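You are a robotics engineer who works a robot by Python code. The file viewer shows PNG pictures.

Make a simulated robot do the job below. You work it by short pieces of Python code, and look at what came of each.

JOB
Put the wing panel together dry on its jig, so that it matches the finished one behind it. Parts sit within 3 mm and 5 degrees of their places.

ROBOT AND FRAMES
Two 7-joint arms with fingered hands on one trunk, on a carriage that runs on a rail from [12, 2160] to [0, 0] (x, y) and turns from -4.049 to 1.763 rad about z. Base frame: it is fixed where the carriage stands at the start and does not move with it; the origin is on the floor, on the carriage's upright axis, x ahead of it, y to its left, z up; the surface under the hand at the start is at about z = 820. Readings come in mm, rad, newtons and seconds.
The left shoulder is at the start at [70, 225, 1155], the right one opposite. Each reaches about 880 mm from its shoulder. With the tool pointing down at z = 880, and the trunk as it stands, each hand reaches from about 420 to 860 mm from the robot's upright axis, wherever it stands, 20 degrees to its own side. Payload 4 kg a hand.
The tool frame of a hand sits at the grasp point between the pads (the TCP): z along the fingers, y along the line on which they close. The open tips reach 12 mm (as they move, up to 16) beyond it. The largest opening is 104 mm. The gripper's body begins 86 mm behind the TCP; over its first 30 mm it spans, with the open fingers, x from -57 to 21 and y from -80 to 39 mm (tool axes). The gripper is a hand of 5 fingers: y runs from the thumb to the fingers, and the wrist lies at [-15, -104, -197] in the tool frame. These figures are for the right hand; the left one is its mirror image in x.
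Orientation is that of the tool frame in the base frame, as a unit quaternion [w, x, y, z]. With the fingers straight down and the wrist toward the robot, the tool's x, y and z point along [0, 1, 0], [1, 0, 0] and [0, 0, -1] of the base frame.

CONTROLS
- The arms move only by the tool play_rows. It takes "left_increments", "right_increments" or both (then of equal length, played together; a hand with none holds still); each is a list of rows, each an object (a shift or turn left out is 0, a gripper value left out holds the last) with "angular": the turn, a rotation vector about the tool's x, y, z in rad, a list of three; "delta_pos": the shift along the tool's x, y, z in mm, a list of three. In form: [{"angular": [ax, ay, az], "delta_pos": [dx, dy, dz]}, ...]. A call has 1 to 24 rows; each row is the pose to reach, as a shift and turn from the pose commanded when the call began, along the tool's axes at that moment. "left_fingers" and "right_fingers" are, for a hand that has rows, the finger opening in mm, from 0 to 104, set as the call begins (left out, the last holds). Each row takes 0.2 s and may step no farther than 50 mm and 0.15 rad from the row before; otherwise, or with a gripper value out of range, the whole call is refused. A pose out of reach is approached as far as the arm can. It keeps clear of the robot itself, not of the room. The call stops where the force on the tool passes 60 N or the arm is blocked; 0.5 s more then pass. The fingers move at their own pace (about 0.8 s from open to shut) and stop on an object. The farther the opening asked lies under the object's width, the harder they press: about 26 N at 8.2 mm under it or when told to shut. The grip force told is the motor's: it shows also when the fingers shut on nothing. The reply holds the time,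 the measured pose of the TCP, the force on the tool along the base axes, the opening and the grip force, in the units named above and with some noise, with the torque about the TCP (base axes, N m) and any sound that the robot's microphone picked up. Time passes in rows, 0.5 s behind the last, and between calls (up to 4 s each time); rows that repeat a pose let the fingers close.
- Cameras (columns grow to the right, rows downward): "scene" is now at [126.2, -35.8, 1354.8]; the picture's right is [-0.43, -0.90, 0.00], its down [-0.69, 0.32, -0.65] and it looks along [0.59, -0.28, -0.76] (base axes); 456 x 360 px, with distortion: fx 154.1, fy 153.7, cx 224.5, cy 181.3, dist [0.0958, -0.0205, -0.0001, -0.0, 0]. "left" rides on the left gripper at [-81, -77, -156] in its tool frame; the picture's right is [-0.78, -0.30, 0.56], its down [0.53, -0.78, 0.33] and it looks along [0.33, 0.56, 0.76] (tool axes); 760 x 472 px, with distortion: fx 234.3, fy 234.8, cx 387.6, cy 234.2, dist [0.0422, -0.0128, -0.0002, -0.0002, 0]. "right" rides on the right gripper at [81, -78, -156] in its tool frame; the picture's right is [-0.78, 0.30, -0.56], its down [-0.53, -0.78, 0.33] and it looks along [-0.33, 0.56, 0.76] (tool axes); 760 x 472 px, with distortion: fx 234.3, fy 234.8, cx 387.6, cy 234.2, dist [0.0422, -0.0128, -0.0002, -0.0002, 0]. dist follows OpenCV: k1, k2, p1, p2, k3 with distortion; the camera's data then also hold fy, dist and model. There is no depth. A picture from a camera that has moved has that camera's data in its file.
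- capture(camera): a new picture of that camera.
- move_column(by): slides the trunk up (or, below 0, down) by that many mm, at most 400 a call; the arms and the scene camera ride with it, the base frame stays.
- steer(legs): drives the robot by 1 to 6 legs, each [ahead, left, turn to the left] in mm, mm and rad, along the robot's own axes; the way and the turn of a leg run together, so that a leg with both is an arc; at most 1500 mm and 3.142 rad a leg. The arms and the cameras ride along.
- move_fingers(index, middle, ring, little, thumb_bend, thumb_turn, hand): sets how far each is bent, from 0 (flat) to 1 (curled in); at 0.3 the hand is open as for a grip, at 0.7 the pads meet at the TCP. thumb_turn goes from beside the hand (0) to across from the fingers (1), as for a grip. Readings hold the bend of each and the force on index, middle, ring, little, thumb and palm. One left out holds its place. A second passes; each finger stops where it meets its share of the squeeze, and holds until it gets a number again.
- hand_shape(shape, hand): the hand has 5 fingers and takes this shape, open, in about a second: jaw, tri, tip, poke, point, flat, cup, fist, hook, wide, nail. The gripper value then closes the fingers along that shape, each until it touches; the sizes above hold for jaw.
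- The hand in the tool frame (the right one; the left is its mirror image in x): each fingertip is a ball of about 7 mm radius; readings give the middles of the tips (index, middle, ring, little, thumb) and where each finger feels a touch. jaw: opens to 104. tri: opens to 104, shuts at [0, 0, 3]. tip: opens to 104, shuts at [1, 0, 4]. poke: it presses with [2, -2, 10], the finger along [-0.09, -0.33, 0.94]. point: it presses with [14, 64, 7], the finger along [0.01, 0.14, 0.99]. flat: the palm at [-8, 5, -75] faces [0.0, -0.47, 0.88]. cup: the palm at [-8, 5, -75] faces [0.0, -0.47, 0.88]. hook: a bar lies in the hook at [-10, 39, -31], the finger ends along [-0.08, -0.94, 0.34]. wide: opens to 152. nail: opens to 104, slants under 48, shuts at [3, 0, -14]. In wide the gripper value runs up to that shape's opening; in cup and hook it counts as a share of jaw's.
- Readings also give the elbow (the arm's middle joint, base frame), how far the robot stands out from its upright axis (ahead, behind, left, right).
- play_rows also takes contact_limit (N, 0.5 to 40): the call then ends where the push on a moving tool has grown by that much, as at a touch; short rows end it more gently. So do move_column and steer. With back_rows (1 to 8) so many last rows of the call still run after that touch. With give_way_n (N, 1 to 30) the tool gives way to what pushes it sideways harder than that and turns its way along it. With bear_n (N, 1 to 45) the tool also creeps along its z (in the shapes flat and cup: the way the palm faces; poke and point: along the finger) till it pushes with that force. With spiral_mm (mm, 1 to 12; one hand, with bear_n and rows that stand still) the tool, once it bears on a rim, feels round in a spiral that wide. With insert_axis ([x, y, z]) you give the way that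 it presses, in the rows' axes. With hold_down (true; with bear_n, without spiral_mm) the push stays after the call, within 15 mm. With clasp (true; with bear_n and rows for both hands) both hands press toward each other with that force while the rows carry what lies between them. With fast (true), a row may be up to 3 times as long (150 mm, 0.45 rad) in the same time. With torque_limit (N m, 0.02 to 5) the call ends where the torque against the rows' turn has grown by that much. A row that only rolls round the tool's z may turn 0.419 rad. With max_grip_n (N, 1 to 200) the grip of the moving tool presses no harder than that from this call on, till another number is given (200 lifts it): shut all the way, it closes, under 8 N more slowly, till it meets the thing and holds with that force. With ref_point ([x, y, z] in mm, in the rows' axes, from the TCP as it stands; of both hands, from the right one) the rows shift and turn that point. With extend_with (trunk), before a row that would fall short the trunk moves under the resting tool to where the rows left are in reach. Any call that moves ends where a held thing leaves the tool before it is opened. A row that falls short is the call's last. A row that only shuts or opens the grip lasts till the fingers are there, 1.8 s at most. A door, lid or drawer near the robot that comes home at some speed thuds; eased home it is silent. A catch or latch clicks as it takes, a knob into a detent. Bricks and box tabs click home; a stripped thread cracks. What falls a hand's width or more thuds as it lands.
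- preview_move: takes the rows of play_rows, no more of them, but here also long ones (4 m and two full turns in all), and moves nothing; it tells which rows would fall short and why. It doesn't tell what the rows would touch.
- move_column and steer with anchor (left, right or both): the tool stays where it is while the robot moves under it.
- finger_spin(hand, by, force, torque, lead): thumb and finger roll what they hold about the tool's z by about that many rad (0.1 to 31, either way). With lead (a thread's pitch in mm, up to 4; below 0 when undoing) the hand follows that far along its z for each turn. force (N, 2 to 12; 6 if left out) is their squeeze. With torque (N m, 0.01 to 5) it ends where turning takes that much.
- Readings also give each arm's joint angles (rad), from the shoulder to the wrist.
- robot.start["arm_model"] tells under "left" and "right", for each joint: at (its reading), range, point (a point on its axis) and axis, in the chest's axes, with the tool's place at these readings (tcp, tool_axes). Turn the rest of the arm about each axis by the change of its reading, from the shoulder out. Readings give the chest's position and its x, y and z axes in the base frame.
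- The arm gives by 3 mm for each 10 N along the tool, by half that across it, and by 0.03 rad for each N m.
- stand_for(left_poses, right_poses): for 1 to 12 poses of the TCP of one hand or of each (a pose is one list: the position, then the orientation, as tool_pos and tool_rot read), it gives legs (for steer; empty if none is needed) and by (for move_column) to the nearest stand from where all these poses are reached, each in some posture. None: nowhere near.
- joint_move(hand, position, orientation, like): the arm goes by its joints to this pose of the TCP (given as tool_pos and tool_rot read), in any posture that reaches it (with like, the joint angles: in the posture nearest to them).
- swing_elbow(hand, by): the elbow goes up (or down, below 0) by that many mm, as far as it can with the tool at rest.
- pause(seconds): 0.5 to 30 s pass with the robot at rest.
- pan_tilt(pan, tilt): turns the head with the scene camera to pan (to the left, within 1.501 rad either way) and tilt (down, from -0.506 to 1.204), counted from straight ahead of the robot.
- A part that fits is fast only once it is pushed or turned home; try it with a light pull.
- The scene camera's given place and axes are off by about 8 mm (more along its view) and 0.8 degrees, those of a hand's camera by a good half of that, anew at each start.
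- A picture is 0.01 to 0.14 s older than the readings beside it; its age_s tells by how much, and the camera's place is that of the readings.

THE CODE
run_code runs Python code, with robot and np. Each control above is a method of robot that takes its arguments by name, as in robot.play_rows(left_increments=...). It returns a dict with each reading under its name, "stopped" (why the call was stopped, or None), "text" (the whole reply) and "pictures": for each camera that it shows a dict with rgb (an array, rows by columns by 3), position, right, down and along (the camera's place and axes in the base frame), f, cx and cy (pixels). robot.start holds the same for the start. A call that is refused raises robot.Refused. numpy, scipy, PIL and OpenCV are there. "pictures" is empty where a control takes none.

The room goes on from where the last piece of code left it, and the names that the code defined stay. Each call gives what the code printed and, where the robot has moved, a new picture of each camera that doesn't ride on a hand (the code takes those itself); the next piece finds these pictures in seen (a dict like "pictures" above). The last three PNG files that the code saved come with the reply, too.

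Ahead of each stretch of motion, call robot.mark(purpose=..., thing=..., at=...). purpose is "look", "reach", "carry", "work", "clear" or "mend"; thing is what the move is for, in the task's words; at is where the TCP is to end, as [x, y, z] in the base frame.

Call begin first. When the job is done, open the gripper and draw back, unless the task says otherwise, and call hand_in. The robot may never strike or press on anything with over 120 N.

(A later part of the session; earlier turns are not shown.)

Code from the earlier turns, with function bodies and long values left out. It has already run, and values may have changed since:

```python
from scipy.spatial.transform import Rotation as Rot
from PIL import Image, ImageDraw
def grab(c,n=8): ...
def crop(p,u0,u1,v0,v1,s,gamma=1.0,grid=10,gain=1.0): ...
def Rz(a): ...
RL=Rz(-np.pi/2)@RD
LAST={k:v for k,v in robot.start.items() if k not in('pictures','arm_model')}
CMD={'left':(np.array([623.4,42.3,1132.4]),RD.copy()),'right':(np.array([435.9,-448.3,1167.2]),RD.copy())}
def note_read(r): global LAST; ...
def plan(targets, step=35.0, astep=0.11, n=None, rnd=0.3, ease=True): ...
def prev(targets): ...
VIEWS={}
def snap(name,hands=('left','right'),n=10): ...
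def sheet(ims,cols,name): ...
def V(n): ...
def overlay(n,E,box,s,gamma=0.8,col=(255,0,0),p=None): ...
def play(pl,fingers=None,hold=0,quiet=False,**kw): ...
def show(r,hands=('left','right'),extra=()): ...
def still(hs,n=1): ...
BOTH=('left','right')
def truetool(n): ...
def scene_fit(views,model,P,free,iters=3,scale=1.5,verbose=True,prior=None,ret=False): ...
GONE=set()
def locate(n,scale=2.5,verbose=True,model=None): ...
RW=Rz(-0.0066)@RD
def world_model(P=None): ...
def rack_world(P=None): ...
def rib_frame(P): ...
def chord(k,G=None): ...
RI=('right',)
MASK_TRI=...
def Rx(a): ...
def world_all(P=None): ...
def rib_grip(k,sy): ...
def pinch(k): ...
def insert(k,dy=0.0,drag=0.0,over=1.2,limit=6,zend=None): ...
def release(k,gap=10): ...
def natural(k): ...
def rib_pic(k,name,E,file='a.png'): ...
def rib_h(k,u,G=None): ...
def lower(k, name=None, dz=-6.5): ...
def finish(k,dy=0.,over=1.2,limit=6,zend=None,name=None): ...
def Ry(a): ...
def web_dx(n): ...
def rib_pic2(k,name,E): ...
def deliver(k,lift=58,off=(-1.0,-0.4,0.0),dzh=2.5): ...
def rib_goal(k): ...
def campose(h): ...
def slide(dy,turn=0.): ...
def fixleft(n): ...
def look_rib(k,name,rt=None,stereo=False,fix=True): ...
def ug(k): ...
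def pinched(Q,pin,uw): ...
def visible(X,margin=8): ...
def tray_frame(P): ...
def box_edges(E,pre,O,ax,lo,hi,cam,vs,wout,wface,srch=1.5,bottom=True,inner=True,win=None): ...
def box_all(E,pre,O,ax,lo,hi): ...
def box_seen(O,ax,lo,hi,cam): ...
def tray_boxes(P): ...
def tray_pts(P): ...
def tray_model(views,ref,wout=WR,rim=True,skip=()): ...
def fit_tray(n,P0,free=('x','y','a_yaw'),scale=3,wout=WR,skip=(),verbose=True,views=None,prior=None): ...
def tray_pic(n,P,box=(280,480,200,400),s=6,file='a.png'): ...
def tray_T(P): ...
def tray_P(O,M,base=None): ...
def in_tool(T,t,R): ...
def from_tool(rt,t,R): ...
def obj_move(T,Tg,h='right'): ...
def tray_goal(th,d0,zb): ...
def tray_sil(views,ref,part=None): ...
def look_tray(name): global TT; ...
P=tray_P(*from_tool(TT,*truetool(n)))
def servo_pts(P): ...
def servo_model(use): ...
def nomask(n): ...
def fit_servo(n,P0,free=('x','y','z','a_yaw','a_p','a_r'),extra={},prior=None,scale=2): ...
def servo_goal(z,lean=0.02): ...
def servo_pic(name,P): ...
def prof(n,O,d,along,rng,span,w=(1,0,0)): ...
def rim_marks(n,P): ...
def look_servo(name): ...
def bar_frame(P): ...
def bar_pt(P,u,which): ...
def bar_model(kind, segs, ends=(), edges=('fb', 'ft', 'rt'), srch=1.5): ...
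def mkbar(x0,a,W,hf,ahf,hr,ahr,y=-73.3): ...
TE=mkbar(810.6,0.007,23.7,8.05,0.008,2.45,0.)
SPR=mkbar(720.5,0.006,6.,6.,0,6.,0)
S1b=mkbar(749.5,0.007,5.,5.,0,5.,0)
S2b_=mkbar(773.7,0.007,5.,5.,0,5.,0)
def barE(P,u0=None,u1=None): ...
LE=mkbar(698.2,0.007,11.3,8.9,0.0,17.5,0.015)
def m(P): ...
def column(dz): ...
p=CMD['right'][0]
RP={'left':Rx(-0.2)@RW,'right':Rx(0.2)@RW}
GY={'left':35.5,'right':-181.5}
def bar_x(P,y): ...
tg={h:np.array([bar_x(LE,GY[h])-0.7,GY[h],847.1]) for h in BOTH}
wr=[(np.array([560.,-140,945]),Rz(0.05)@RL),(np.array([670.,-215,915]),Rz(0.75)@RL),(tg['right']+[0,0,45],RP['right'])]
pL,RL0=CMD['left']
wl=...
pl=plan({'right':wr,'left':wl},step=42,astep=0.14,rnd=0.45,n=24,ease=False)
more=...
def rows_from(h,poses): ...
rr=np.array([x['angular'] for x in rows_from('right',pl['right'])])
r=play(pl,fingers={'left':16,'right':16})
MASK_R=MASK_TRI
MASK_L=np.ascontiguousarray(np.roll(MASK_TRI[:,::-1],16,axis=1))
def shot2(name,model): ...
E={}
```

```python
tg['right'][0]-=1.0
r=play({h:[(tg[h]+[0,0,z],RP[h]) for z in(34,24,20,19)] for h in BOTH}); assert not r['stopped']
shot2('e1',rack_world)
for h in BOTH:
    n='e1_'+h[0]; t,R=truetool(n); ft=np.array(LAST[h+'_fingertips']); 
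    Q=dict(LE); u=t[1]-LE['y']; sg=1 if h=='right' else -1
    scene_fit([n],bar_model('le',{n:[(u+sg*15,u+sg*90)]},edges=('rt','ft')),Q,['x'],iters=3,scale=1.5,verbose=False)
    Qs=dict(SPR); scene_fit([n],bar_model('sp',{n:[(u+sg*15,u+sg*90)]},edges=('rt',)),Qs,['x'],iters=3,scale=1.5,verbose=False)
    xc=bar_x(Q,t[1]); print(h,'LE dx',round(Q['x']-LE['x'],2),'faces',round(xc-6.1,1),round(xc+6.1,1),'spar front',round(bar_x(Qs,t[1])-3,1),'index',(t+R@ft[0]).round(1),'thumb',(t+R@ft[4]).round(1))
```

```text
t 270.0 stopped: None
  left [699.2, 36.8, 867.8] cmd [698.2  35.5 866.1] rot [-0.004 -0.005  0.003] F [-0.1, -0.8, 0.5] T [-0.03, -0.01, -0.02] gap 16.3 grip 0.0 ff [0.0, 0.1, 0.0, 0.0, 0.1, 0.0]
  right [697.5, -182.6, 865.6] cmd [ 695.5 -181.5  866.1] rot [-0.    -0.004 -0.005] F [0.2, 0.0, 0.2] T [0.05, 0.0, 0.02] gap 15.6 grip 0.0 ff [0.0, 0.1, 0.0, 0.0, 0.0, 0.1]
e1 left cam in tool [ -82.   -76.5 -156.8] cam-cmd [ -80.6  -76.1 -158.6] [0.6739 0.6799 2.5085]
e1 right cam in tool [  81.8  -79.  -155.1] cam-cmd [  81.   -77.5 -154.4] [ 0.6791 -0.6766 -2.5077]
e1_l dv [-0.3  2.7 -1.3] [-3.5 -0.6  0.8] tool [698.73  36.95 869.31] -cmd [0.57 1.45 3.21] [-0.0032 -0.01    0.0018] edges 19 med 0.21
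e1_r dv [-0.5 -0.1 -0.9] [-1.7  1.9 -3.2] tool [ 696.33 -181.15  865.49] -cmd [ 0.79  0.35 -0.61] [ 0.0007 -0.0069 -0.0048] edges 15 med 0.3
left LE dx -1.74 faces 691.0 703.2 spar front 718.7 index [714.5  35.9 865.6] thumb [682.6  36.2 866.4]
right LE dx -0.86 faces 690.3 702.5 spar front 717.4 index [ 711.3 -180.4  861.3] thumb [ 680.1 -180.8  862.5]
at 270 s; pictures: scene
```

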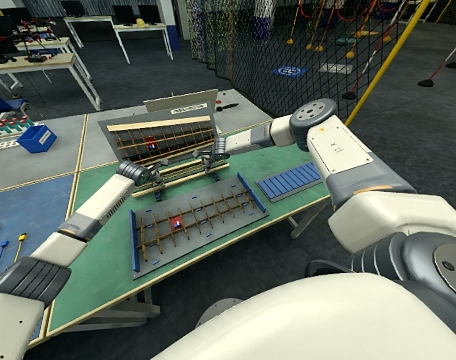

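```python
LE.update(mkbar(698.5,0.0075,11.8,9.,0.,16.9,0.014))
CMD['left']=(CMD['left'][0]+[0.3,1.0,2.2],CMD['left'][1]); 
tg['left']=np.array([697.0,36.3,847.0]); tg['right']=np.array([695.4,-181.5,847.6])
r=play({h:[(tg[h]+[0,0,z],RP[h]) for z in(14,9,5,2,0)] for h in BOTH},contact_limit=6); assert not r['stopped']
robot.mark(purpose='carry',thing='leading edge',at=[391.,-180.,847.])
r=play(still(BOTH,2),fingers={'left':0,'right':0},max_grip_n=7.8)
print(r['left_fingertips'][0],r['left_fingertips'][4],r['right_fingertips'][0],r['right_fingertips'][4])
shot2('e2',rack_world)
E={}
for i,P_ in enumerate((LE,SPR)): E.update({f'{i}{k}':v for k,v in barE(P_).items()})
sheet([overlay('e2_l',E,(350,510,200,330),7),overlay('e2_r',E,(260,420,200,330),7)],1,'a.png')
```

```text
t 271.5 stopped: None
  left [698.7, 36.6, 846.9] cmd [697.   36.3 847. ] rot [-0.004 -0.005  0.003] F [-0.2, -0.8, -0.2] T [0.05, 0.04, 0.02] gap 16.4 grip 0.1 ff [0.2, 0.0, 0.1, 0.0, 0.0, 0.1]
  right [697.2, -181.4, 848.2] cmd [ 695.4 -181.5  847.6] rot [ 0.001 -0.006 -0.004] F [-0.2, 0.0, 0.3] T [-0.02, 0.01, -0.03] gap 15.6 grip 0.1 ff [0.1, 0.1, 0.0, 0.0, 0.0, 0.1]
t 273.1 stopped: None
  left [698.4, 36.5, 846.8] cmd [697.   36.3 847. ] rot [-0.003 -0.006  0.003] F [0.3, 0.8, 1.1] T [0.03, 0.0, 0.01] gap 9.9 grip 7.6 ff [6.7, 0.1, 0.0, 0.0, 6.9, 0.1]
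  right [697.0, -181.5, 848.6] cmd [ 695.4 -181.5  847.6] rot [-0.002 -0.006 -0.005] F [0.4, 0.2, 1.0] T [-0.01, 0.02, -0.02] gap 9.8 grip 7.4 ff [6.6, 0.1, 0.0, 0.1, 6.0, 0.0]
  * left_mean force [-0.24, 0.44, 0.36]
  * left_touch [[-0.7, 6.0, 3.9], None, None, None, [-0.4, -6.3, 4.4]]
  * right_mean force [0.09, -0.23, 0.32]
  * right_touch [[1.4, 4.3, 4.4], None, None, None, [0.0, -7.1, 4.2]]
[-0.9, 11.5, 3.4] [-0.2, -10.7, 2.5] [0.9, 9.1, 4.3] [0.0, -12.0, 1.9]
e2 left cam in tool [ -81.3  -76.3 -155.6] cam-cmd [ -80.8  -75.8 -155.1] [0.6728 0.6813 2.5094]
e2 right cam in tool [  81.3  -77.4 -155.2] cam-cmd [  82.1  -76.5 -155.5] [ 0.6776 -0.6777 -2.5076]
e2_l dv [-1.4  1.1 -2.8] [ 2.  -1.  -1.9] tool [697.77  37.15 848.84] -cmd [0.77 0.85 1.84] [-0.0017 -0.0052  0.0022] edges 15 med 0.22
e2_r dv [-1.   1.7 -0.1] [-3.8 -0.5 -3.9] tool [ 696.55 -180.7   846.98] -cmd [ 1.15  0.8  -0.62] [ 0.0009 -0.0104 -0.0051] edges 15 med 0.2
at 273 s; pictures: scene, a.png
```

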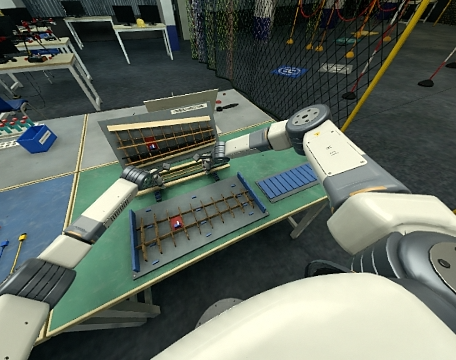

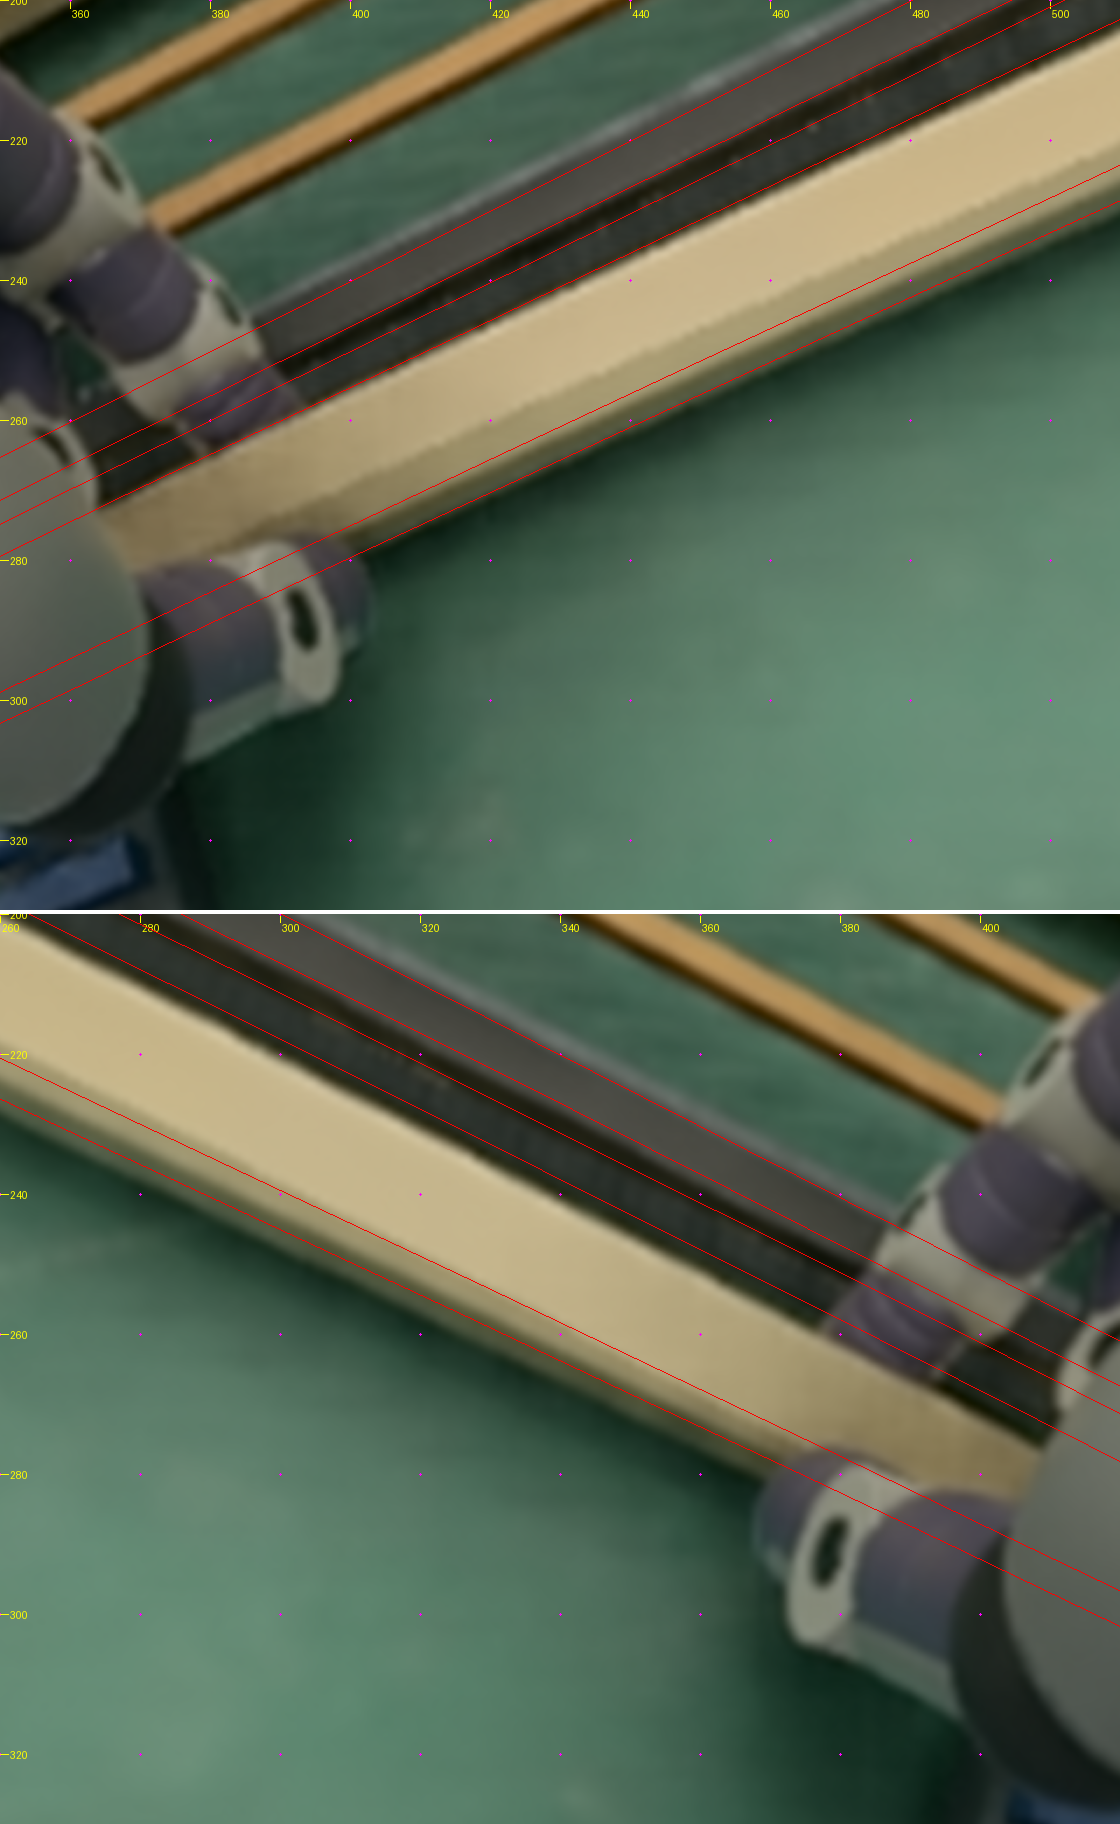

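```python
def bar_at(P,u): O,ex,ey,ez=bar_frame(P); return O+ey*u
HOLD={}
def set_hold(u,dx,dz):
    # per hand: place along the bar, offset of the bar's middle (base x) and bottom (base z) from the TCP
    for h in BOTH: HOLD[h]=dict(u=u[h],d=np.array([dx[h],0,dz[h]]),R=CMD[h][1].copy())
def bar_targets(G,a0,dz=0.,dx=0.,off=None):
    Rw=Rz(-(G['a_x']-a0)); out={}
    Rt=Rot.from_rotvec([G['a_z'],0,0]).as_matrix()@Rw
    for h in BOTH:
        H=HOLD[h]; p=bar_at(G,H['u'])+[dx,0,dz]-Rt@H['d']
        if off: p=p-off[h]
        out[h]=(p,Rt@H['R'])
    return out
set_hold({'left':110.3,'right':-107.7},{'left':-0.15,'right':-1.4},{'left':-12.4,'right':-12.4})
GLE=dict(LE,x=386.75,y=-71.45,z=834.5,a_x=-0.035,W=12.)
a0=(697.8-0.15-(696.6-1.4))/218; print(a0)
OFF={'left':np.array([0.5,0.7,0.8]),'right':np.array([0.9,0.5,0.1])}
hv=bar_targets(GLE,a0,dz=41.5,dx=-1.0,off=OFF); print({h:hv[h][0].round(1) for h in BOTH},np.linalg.norm(hv['left'][0]-hv['right'][0]),np.linalg.norm(CMD['left'][0]-CMD['right'][0]))
wp={h:[(CMD[h][0]+[0,0,56],CMD[h][1]),(hv[h][0]+[0,0,15],hv[h][1]),hv[h]] for h in BOTH}
pl=plan(wp,step=32,rnd=0.45); pl={h:[(CMD[h][0]+[0,0,1.5],CMD[h][1])]+pl[h]+[pl[h][-1]] for h in BOTH}
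print(np.array([p for p,R in pl['right']]).round(0)[:,[0,2]].tolist())
r=prev({h:pl[h][::2]+[bar_targets(GLE,a0,off=OFF)[h]] for h in BOTH})
```

```text
0.01123853211009143
{'left': array([381.5,  38.1, 887.6]), 'right': array([ 390. , -179.5,  888.3])} 217.77487716051232 217.80670329445786
[[695.0, 849.0], [695.0, 852.0], [695.0, 864.0], [695.0, 885.0], [684.0, 901.0], [659.0, 904.0], [631.0, 904.0], [604.0, 904.0], [576.0, 903.0], [549.0, 903.0], [521.0, 903.0], [494.0, 903.0], [466.0, 903.0], [439.0, 903.0], [412.0, 903.0], [393.0, 902.0], [390.0, 892.0], [390.0, 888.0], [390.0, 888.0]]
every row is in reach
left fingertips at the last pose, as now bent (base frame): [[394.0, 36.0, 842.0], [379.0, 55.0, 897.0], [374.0, 74.0, 901.0], [374.0, 85.0, 904.0], [372.0, 36.0, 842.0]]
right fingertips at the last pose, as now bent (base frame): [[402.0, -177.0, 842.0], [391.0, -198.0, 898.0], [387.0, -216.0, 903.0], [387.0, -228.0, 906.0], [381.0, -179.0, 844.0]]
at 273 s; pictures: scene
```

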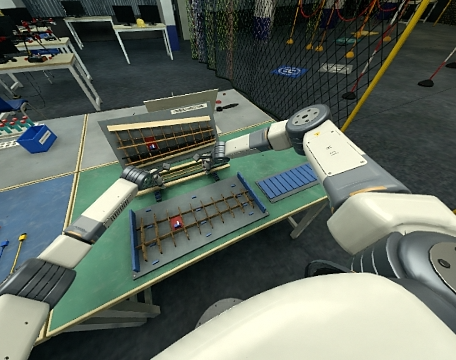

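```python
r=play(pl); assert not r['stopped']; print(r['right_joint angles'],r['left_joint angles'])
def look_bar(name,G,kind,edges=('rt','fb'),dz0=None,pic=True,scale=2.0,span=(14,95)):
    shot2(name,world_model); out={}; ims=[]
    pts={}
    for h in BOTH:
        t,R=truetool(name+'_'+h[0]); H=HOLD[h]; pts[h]=t+R@H['R'].T@H['d']
    d=pts['left']-pts['right']; uL,uR=HOLD['left']['u'],HOLD['right']['u']; c=pts['right']+d*(-uR)/(uL-uR)
    P=dict(G,x=c[0],y=c[1],z=c[2],a_x=d[0]/d[1],a_z=d[2]/d[1]); P0=dict(P)
    segs={name+'_l':[(uL-span[0],uL-span[1]),(uL-span[1],uR+40)],name+'_r':[(uR+span[0],uR+span[1]),(uR+span[1],uL-40)]}
    segs={n:s[:1] for n,s in segs.items()}
    scene_fit(list(segs),bar_model(kind,segs,edges=edges),P,['x','a_x'],iters=4,scale=scale,verbose=2)
    for h in BOTH:
        u=HOLD[h]['u']; print(h,'by tool',(bar_at(P0,u)-bar_at(G,u)).round(2),'seen',(bar_at(P,u)-bar_at(G,u)).round(2))
    print('ends',(bar_at(P,248)-bar_at(G,248)).round(2),(bar_at(P,-248)-bar_at(G,-248)).round(2))
    return P
def bar_pic(name,P,E2=None,file='a.png',s=4.5):
    E={**barE(P),**(E2 or {})}
    sheet([overlay(name+'_l',E,(350,610,170,340),s,gamma=0.7),overlay(name+'_r',E,(160,420,170,340),s,gamma=0.7)],1,file)
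def rib_marks_E(us):
    E={}
    for k in range(1,11):
        G,zt=rib_goal(k); G=dict(G,z=834.5,y=G['y']+0.2); O,eu,en,ew=rib_frame(G); c=chord(k)
        for j,(fr,du) in enumerate(us):
            u=fr*c+du; h=rib_h(k,u); E[f'r{k}{j}']=(O+eu*u+ew*h-en*1.5,O+eu*u+ew*h+en*1.5)
    return E
P=look_bar('e3',GLE,'le'); bar_pic('e3',P,rib_marks_E([(-0.3,0)]))
```

```text
t 276.6 stopped: stopped in row 16 (right hand): the held thing left the tool; the commanded pose is now the measured one
  left [442.0, 39.4, 901.5] cmd [442.   37.7 902.7] rot [-0.004 -0.001  0.002] F [0.4, -0.3, 0.1] T [0.01, 0.02, -0.02] gap 10.9 grip 8.1 ff [5.9, 0.0, 0.1, 0.1, 5.7, 0.1]
  right [450.2, -182.2, 902.2] cmd [ 450.2 -179.9  903.4] rot [-0.003 -0.003 -0.006] F [0.1, -0.4, 0.3] T [-0.01, 0.02, 0.01] gap 0.1 grip 0.1 ff [0.1, 0.0, 0.1, 0.1, 0.1, 0.0]
  * left_touch [[-0.7, 5.8, 3.9], None, None, None, [-0.6, -4.3, 3.9]]
Traceback (most recent call last):
  File "code159", line 2, in <module>
    r=play(pl); assert not r['stopped']; print(r['right_joint angles'],r['left_joint angles'])
                       ^^^^^^^^^^^^^^^^
AssertionError
at 277 s; pictures: scene
```

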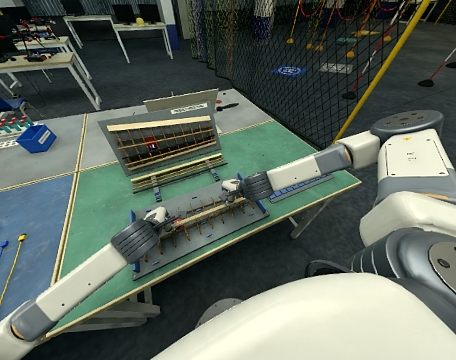

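```python
print(r['text'])
shot2('e3',world_model)
for s,f in(('l','a.png'),('r','b.png')): Image.fromarray(np.clip(VIEWS['e3_'+s]['rgb'],0,255).astype(np.uint8)).resize((1520,944),Image.LANCZOS).save(f)
sc=grab('scene',20); crop(sc,120,290,170,290,8,gamma=0.8,grid=20).save('c.png')
```

```text
clock: 276.6
left_tool_pos: [442.0, 39.4, 901.5]
left_tool_rot: [0.074, 0.691, 0.715, -0.07]
left_ft_force: [0.4, -0.3, 0.1]
left_torque: [0.01, 0.02, -0.02]
left_finger_gap: 10.9
left_grip_force: 8.1
left_shape: tip
left_bend: [0.68, 1.0, 1.0, 1.0, 0.67, 1.0]
left_finger forces: [5.9, 0.0, 0.1, 0.1, 5.7, 0.1]
left_fingertips: [[-0.9, 11.5, 3.4], [8.0, -1.9, -57.4], [24.9, -4.3, -65.6], [37.2, -6.9, -70.5], [-0.8, -8.6, 2.3]]
left_touch: [[-0.7, 5.8, 3.9], -, -, -, [-0.6, -4.3, 3.9]]
left_joint angles: [0.681, 0.567, -1.166, 2.217, 0.278, -1.555, 1.403]
left_elbow: [263.3, 393.5, 1011.1]
right_tool_pos: [450.2, -182.2, 902.2]
right_tool_rot: [-0.07, 0.694, 0.713, 0.069]
right_ft_force: [0.1, -0.4, 0.3]
right_torque: [-0.01, 0.02, 0.01]
right_finger_gap: 0.1
right_grip_force: 0.1
right_shape: tip
right_bend: [0.69, 0.93, 0.95, 0.96, 0.69, 1.0]
right_finger forces: [0.1, 0.0, 0.1, 0.1, 0.1, 0.0]
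right_fingertips: [[0.8, 4.9, 4.1], [-9.3, -3.7, -47.0], [-24.2, -6.7, -55.9], [-37.5, -7.1, -61.9], [-0.2, -9.2, 2.1]]
right_joint angles: [1.513, 1.082, -2.056, 2.288, -2.683, 0.93, -1.45]
right_elbow: [243.8, -517.7, 1217.8]
left joints allow a turn about the tool's z of: [4.363, -0.524]
right joints allow a turn about the tool's z of: [5.411, -0.698]
trunk travel left (down, up): [-736.0, 204.0]
robot x, y, heading: [1.9, -0.3, 0.004]
stands out: [493.0, 228.0, 2381.0, 588.0]
chest position: [2.0, 0.1, 1238.0]
chest axes: [[1.0, 0.001, -0.0023], [-0.001, 1.0, -0.0003], [0.0023, 0.0003, 1.0]]
head pan, tilt: [-0.442, 0.864]
stopped in row 16 (right hand): the held thing left the tool; the commanded pose is now the measured one
e3 left cam in tool [ -81.   -77.5 -154.3] cam-cmd [ -78.7  -77.5 -153.8] [0.6688 0.6748 2.5119]
e3 right cam in tool [  81.3  -78.1 -157. ] cam-cmd [  79.7  -78.3 -155.8] [ 0.6788 -0.6722 -2.5083]
e3_l dv [-0.6 -1.3 -1.5] [ 2.   0.7 -2.8] tool [442.54  38.76 902.06] -cmd [ 0.55  1.02 -0.61] [-0.0017 -0.0004  0.0016] edges 36 med 0.19
e3_r dv [-0.8  0.3  0.8] [ 0.3 -1.6 -0. ] tool [ 450.12 -182.14  902.23] -cmd [-0.1  -2.23 -1.13] [-0.0048 -0.0031 -0.0041] edges 34 med 0.18
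at 277 s; pictures: a.png, b.png, c.png
```

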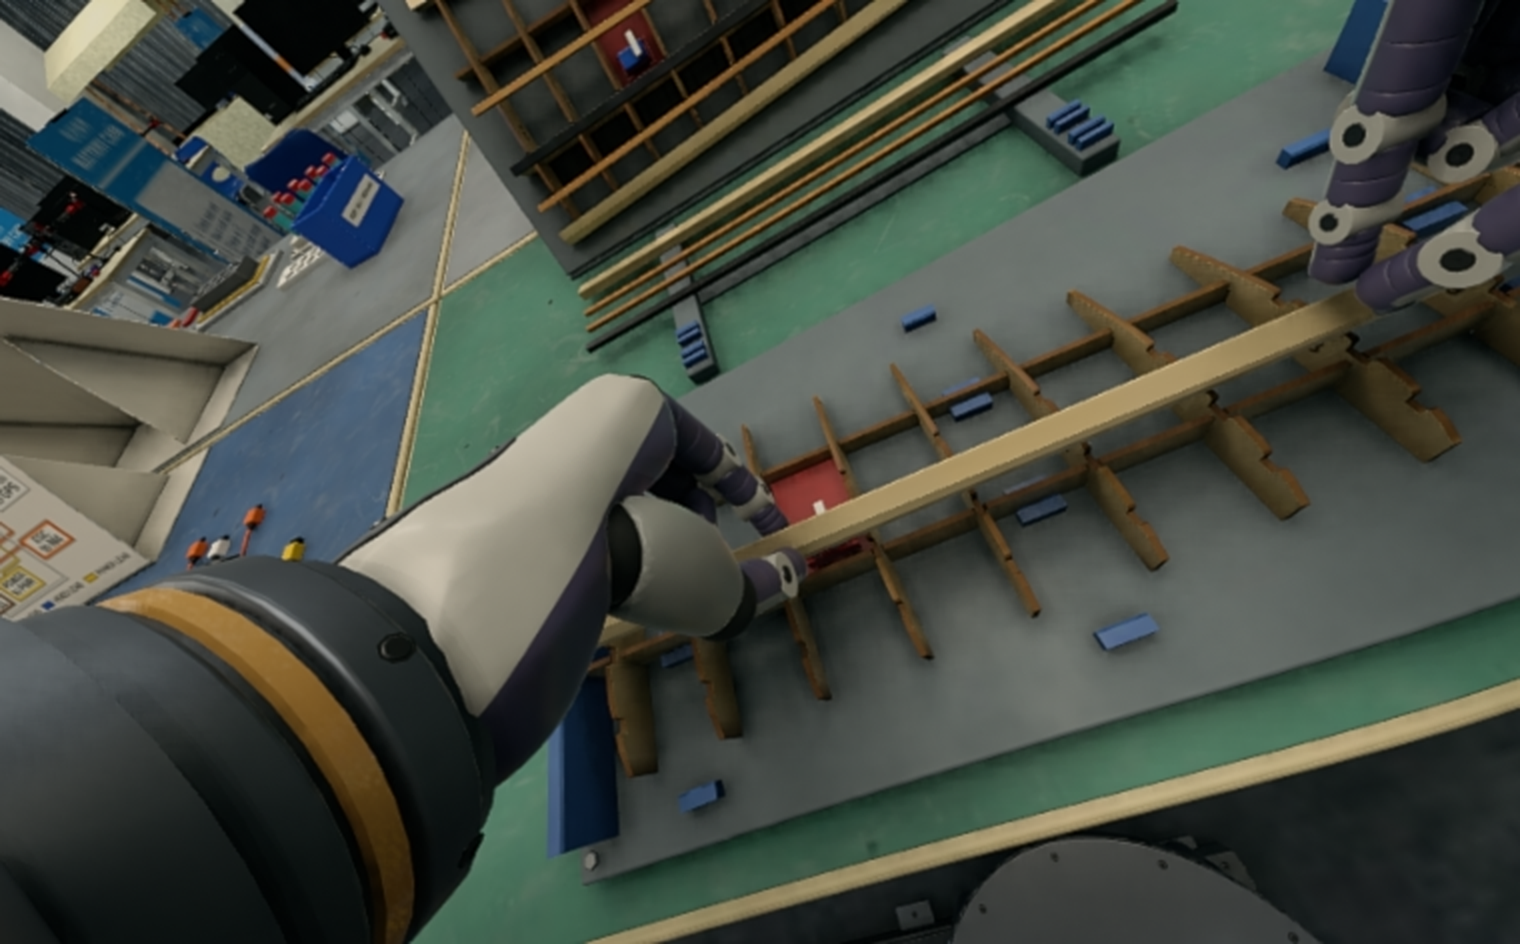

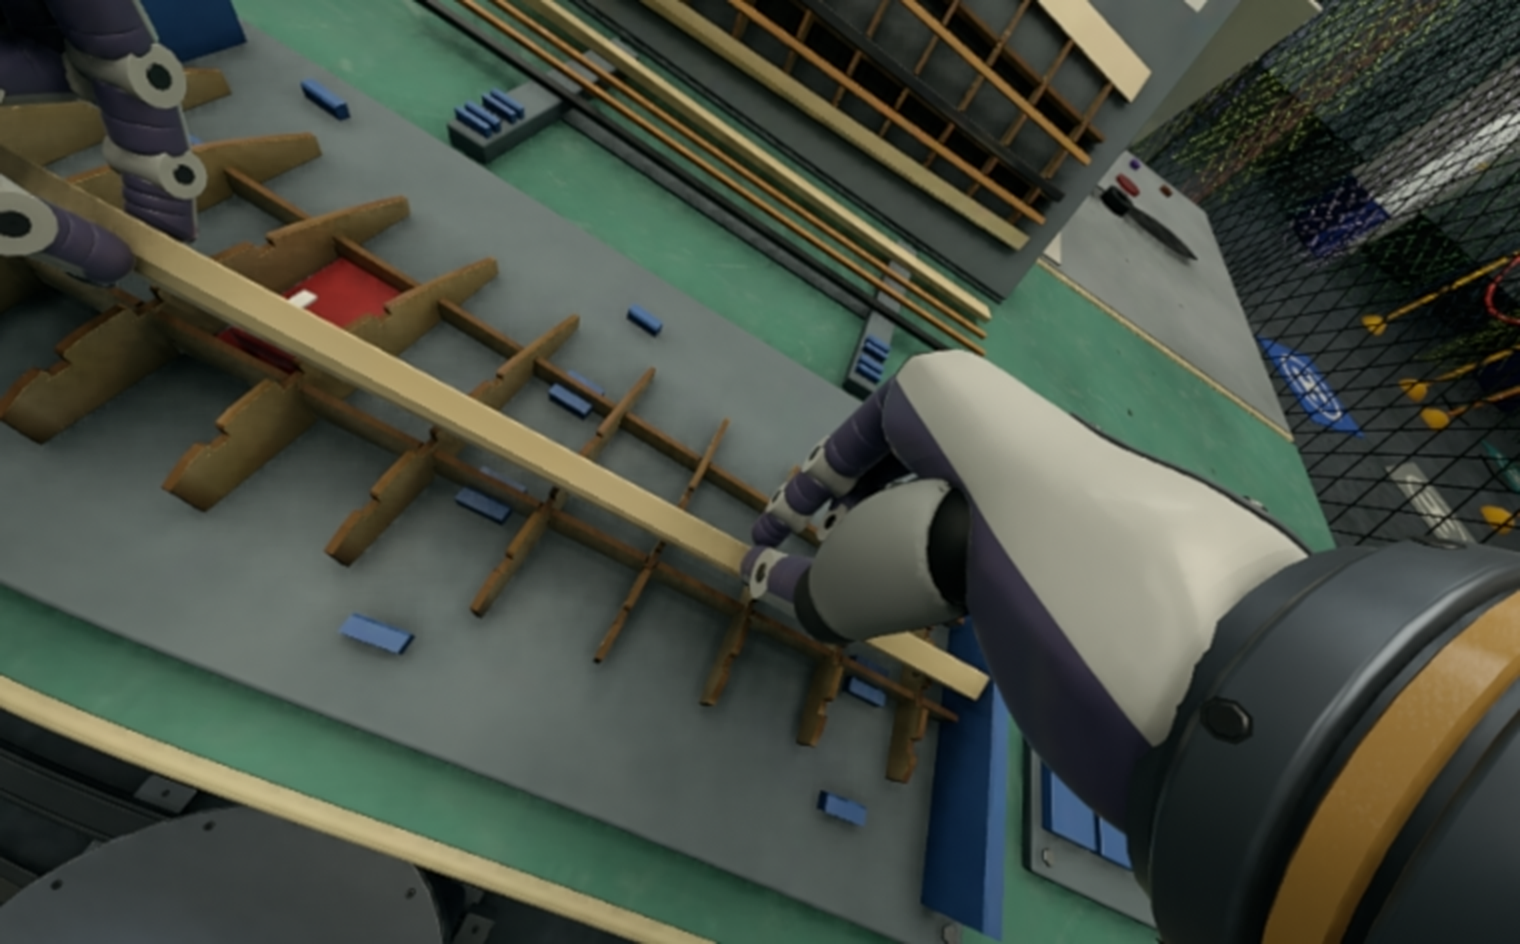

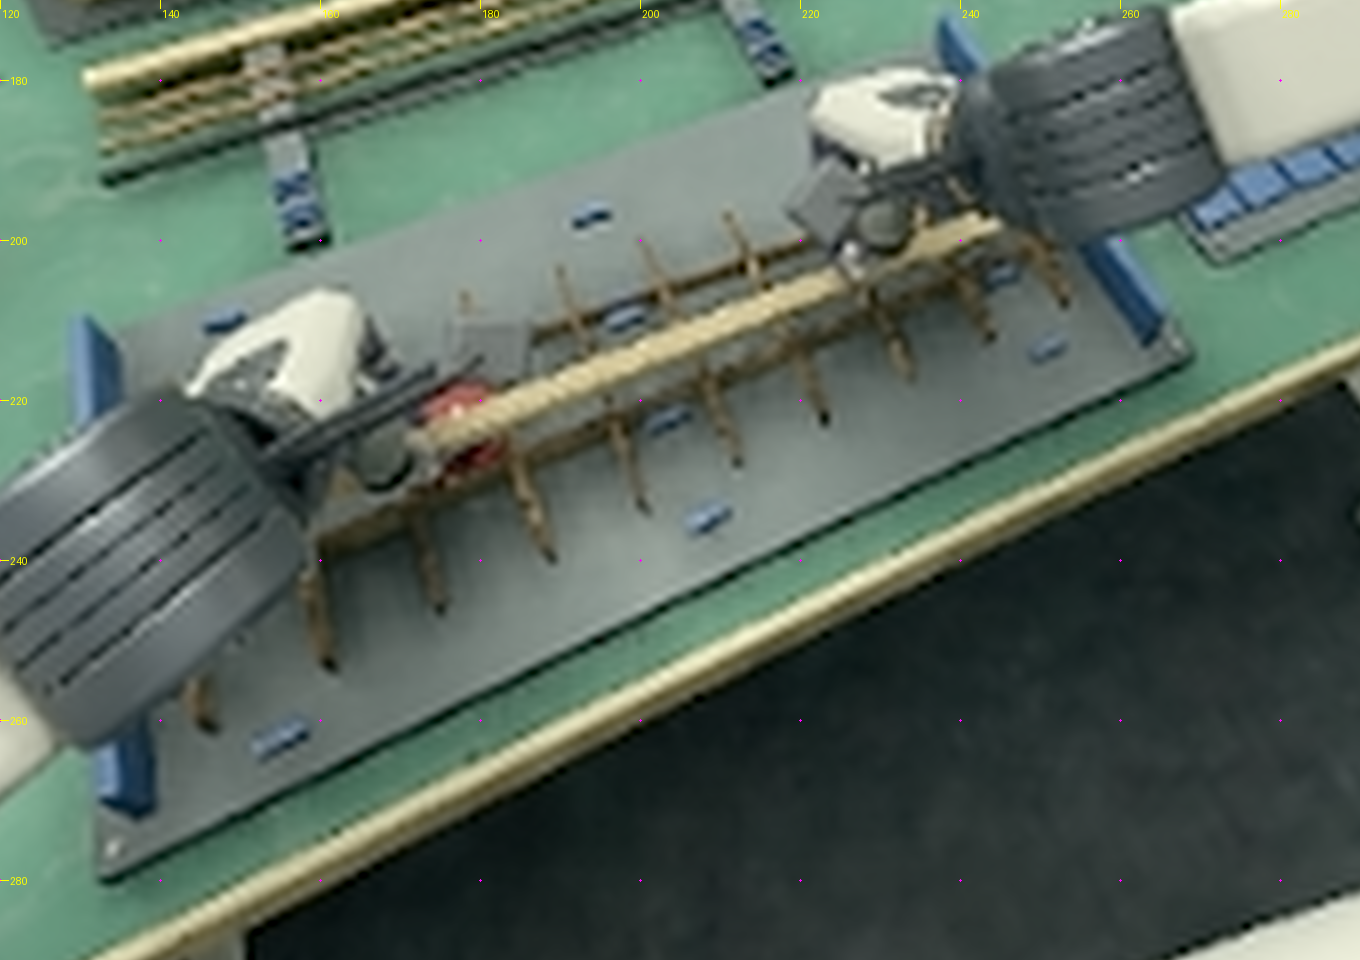

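```python
ims=[crop(V('e2_l'),360,440,235,305,8,gamma=0.7),crop(V('e3_l'),360,440,235,305,8,gamma=0.7),crop(V('e3_r'),10,130,70,175,5.33,gamma=0.7),crop(V('e3_r'),430,510,300,370,8,gamma=0.7)]
sheet(ims,2,'a.png')
Q=dict(LE,x=446.,y=-72.,z=883.,a_x=-0.03,a_z=0.045,W=12.)
sheet([overlay('e3_l',barE(Q),(290,760,120,350),2.8,gamma=0.7),overlay('e3_r',barE(Q),(30,500,90,360),2.8,gamma=0.7)],1,'b.png')
```

```text
at 277 s; pictures: a.png, b.png
```

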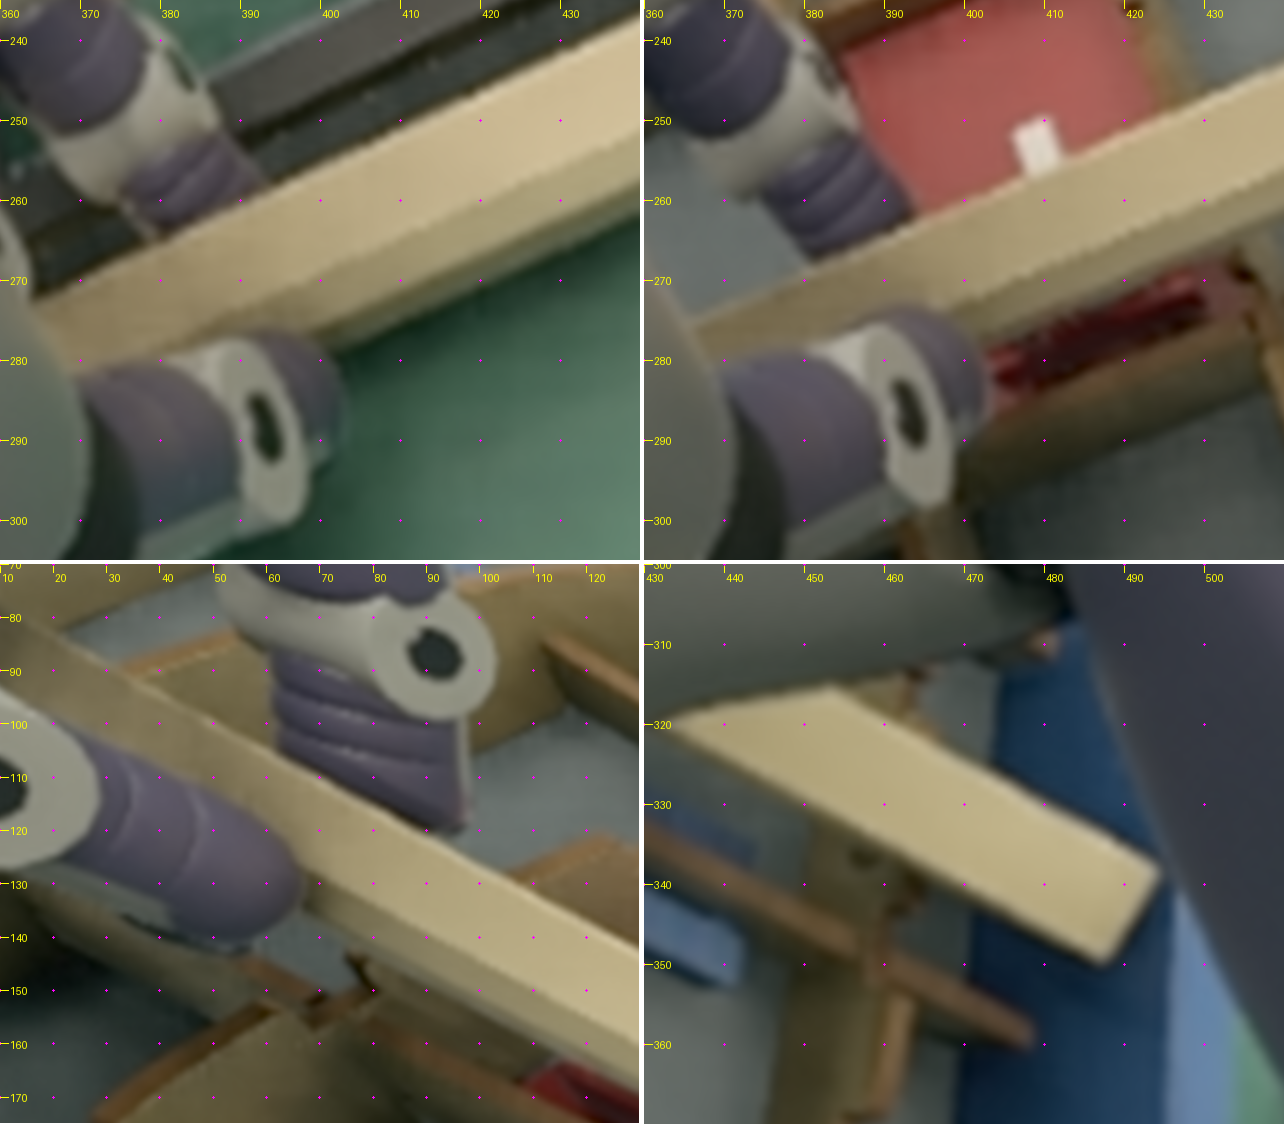

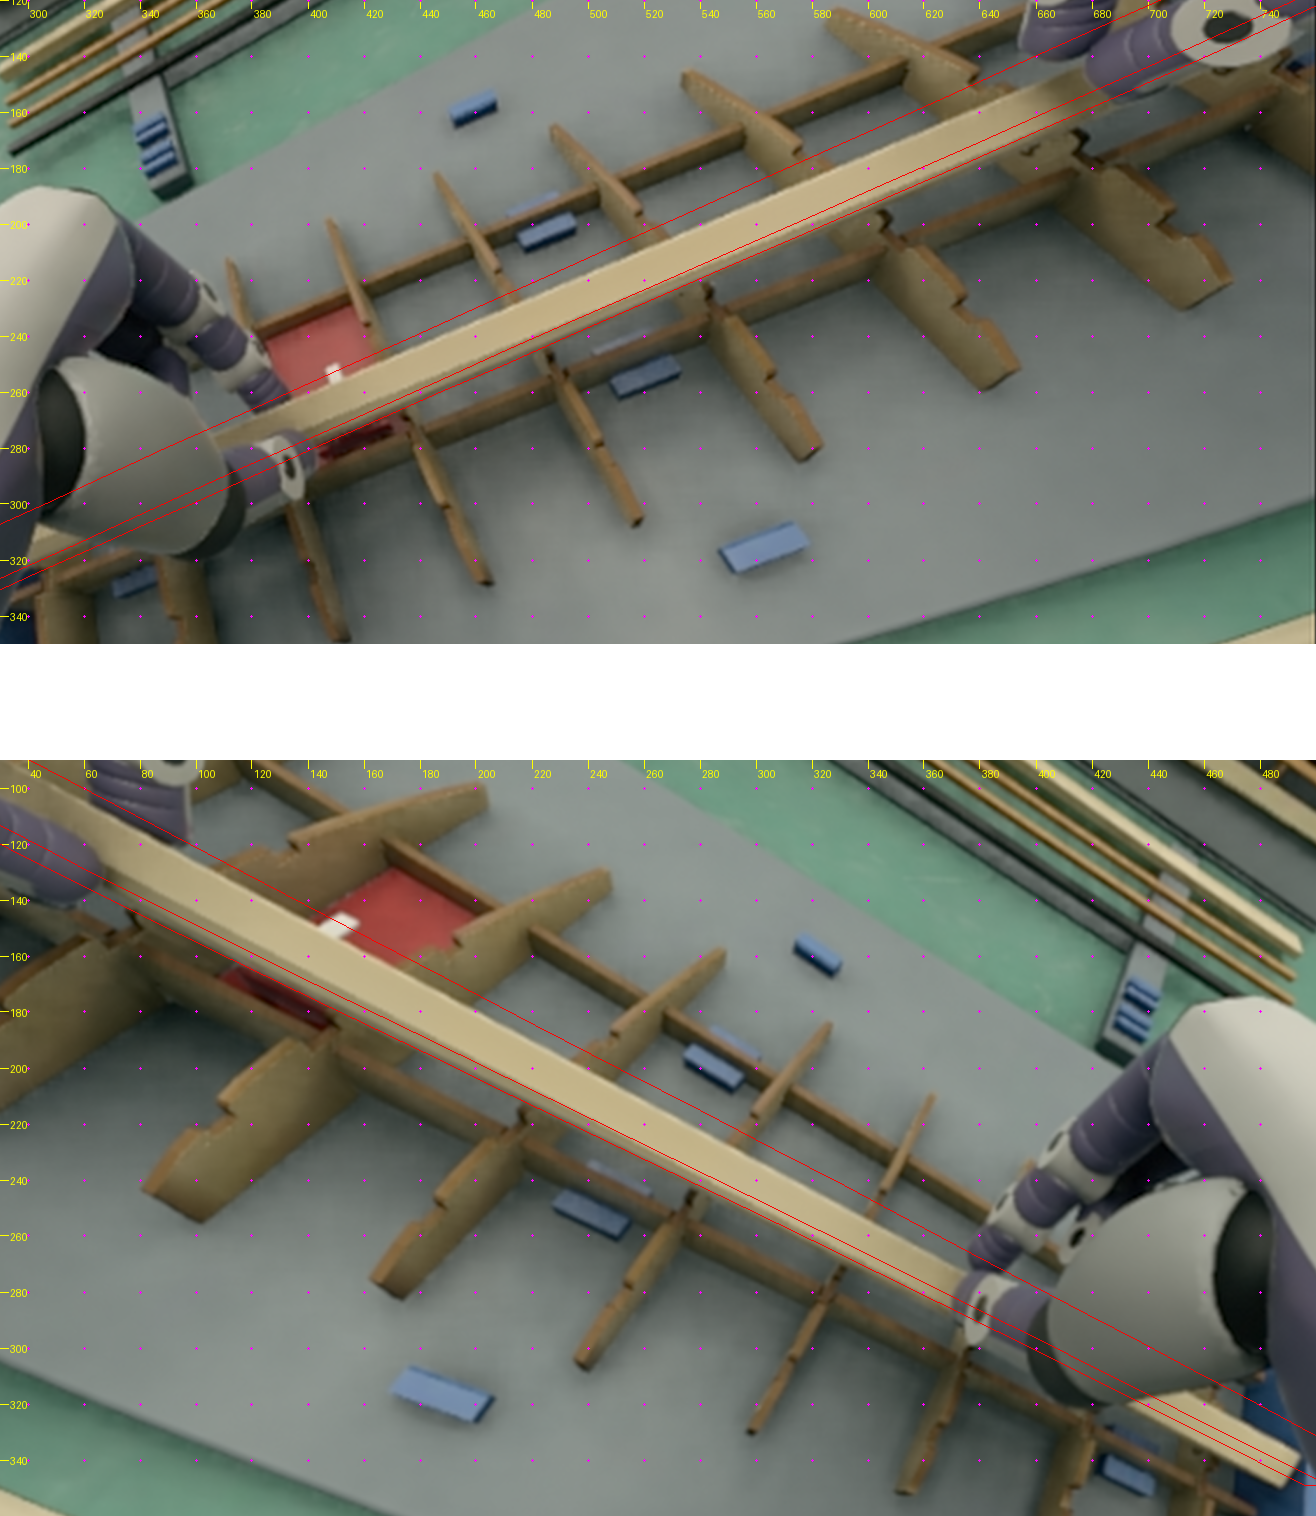

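```python
import inspect
GONE.add('le')
from PIL import Image
shot2('e4',world_model)
ps=grab('scene',20)
Image.fromarray(VIEWS['e4_l']['rgb'].astype(np.uint8)).resize((1520,944),Image.LANCZOS).save('a.png')
Image.fromarray(VIEWS['e4_r']['rgb'].astype(np.uint8)).resize((1520,944),Image.LANCZOS).save('b.png')
Image.fromarray(ps['rgb'].astype(np.uint8)).resize((1368,1080),Image.LANCZOS).save('c.png')
print(VIEWS['e4_l'].keys())
```

```text
e4 left cam in tool [ -81.   -77.5 -154.3] cam-cmd [ -78.7  -77.5 -153.8] [0.6688 0.6748 2.5119]
e4 right cam in tool [  81.3  -78.1 -157. ] cam-cmd [  79.7  -78.3 -155.8] [ 0.6788 -0.6722 -2.5083]
e4_l dv [-0.3 -1.2 -1.6] [ 1.7  1.6 -2.9] tool [442.5   38.72 902.06] -cmd [ 0.51  0.97 -0.62] [-0.0011 -0.001   0.0018] edges 34 med 0.19
e4_r dv [-0.9  0.2  0.8] [ 0.3 -1.7  0. ] tool [ 450.11 -182.09  902.26] -cmd [-0.1  -2.18 -1.1 ] [-0.0049 -0.0031 -0.0041] edges 33 med 0.18
dict_keys(['position', 'right', 'down', 'along', 'f', 'cx', 'cy', 'fy', 'dist', 'model', 'age_s', 'rgb', 'cam', 'read', 'spread', 'tool', 'cmd', 'tips', 'name', 'free', 'ch(0, -1, 1)', 'ch(1, -1.2, 0.6)', 'ch(1, 0, 0)', 'ch(0, -0.8, 1)', 'dv'])
at 277 s; pictures: a.png, b.png, c.png
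```

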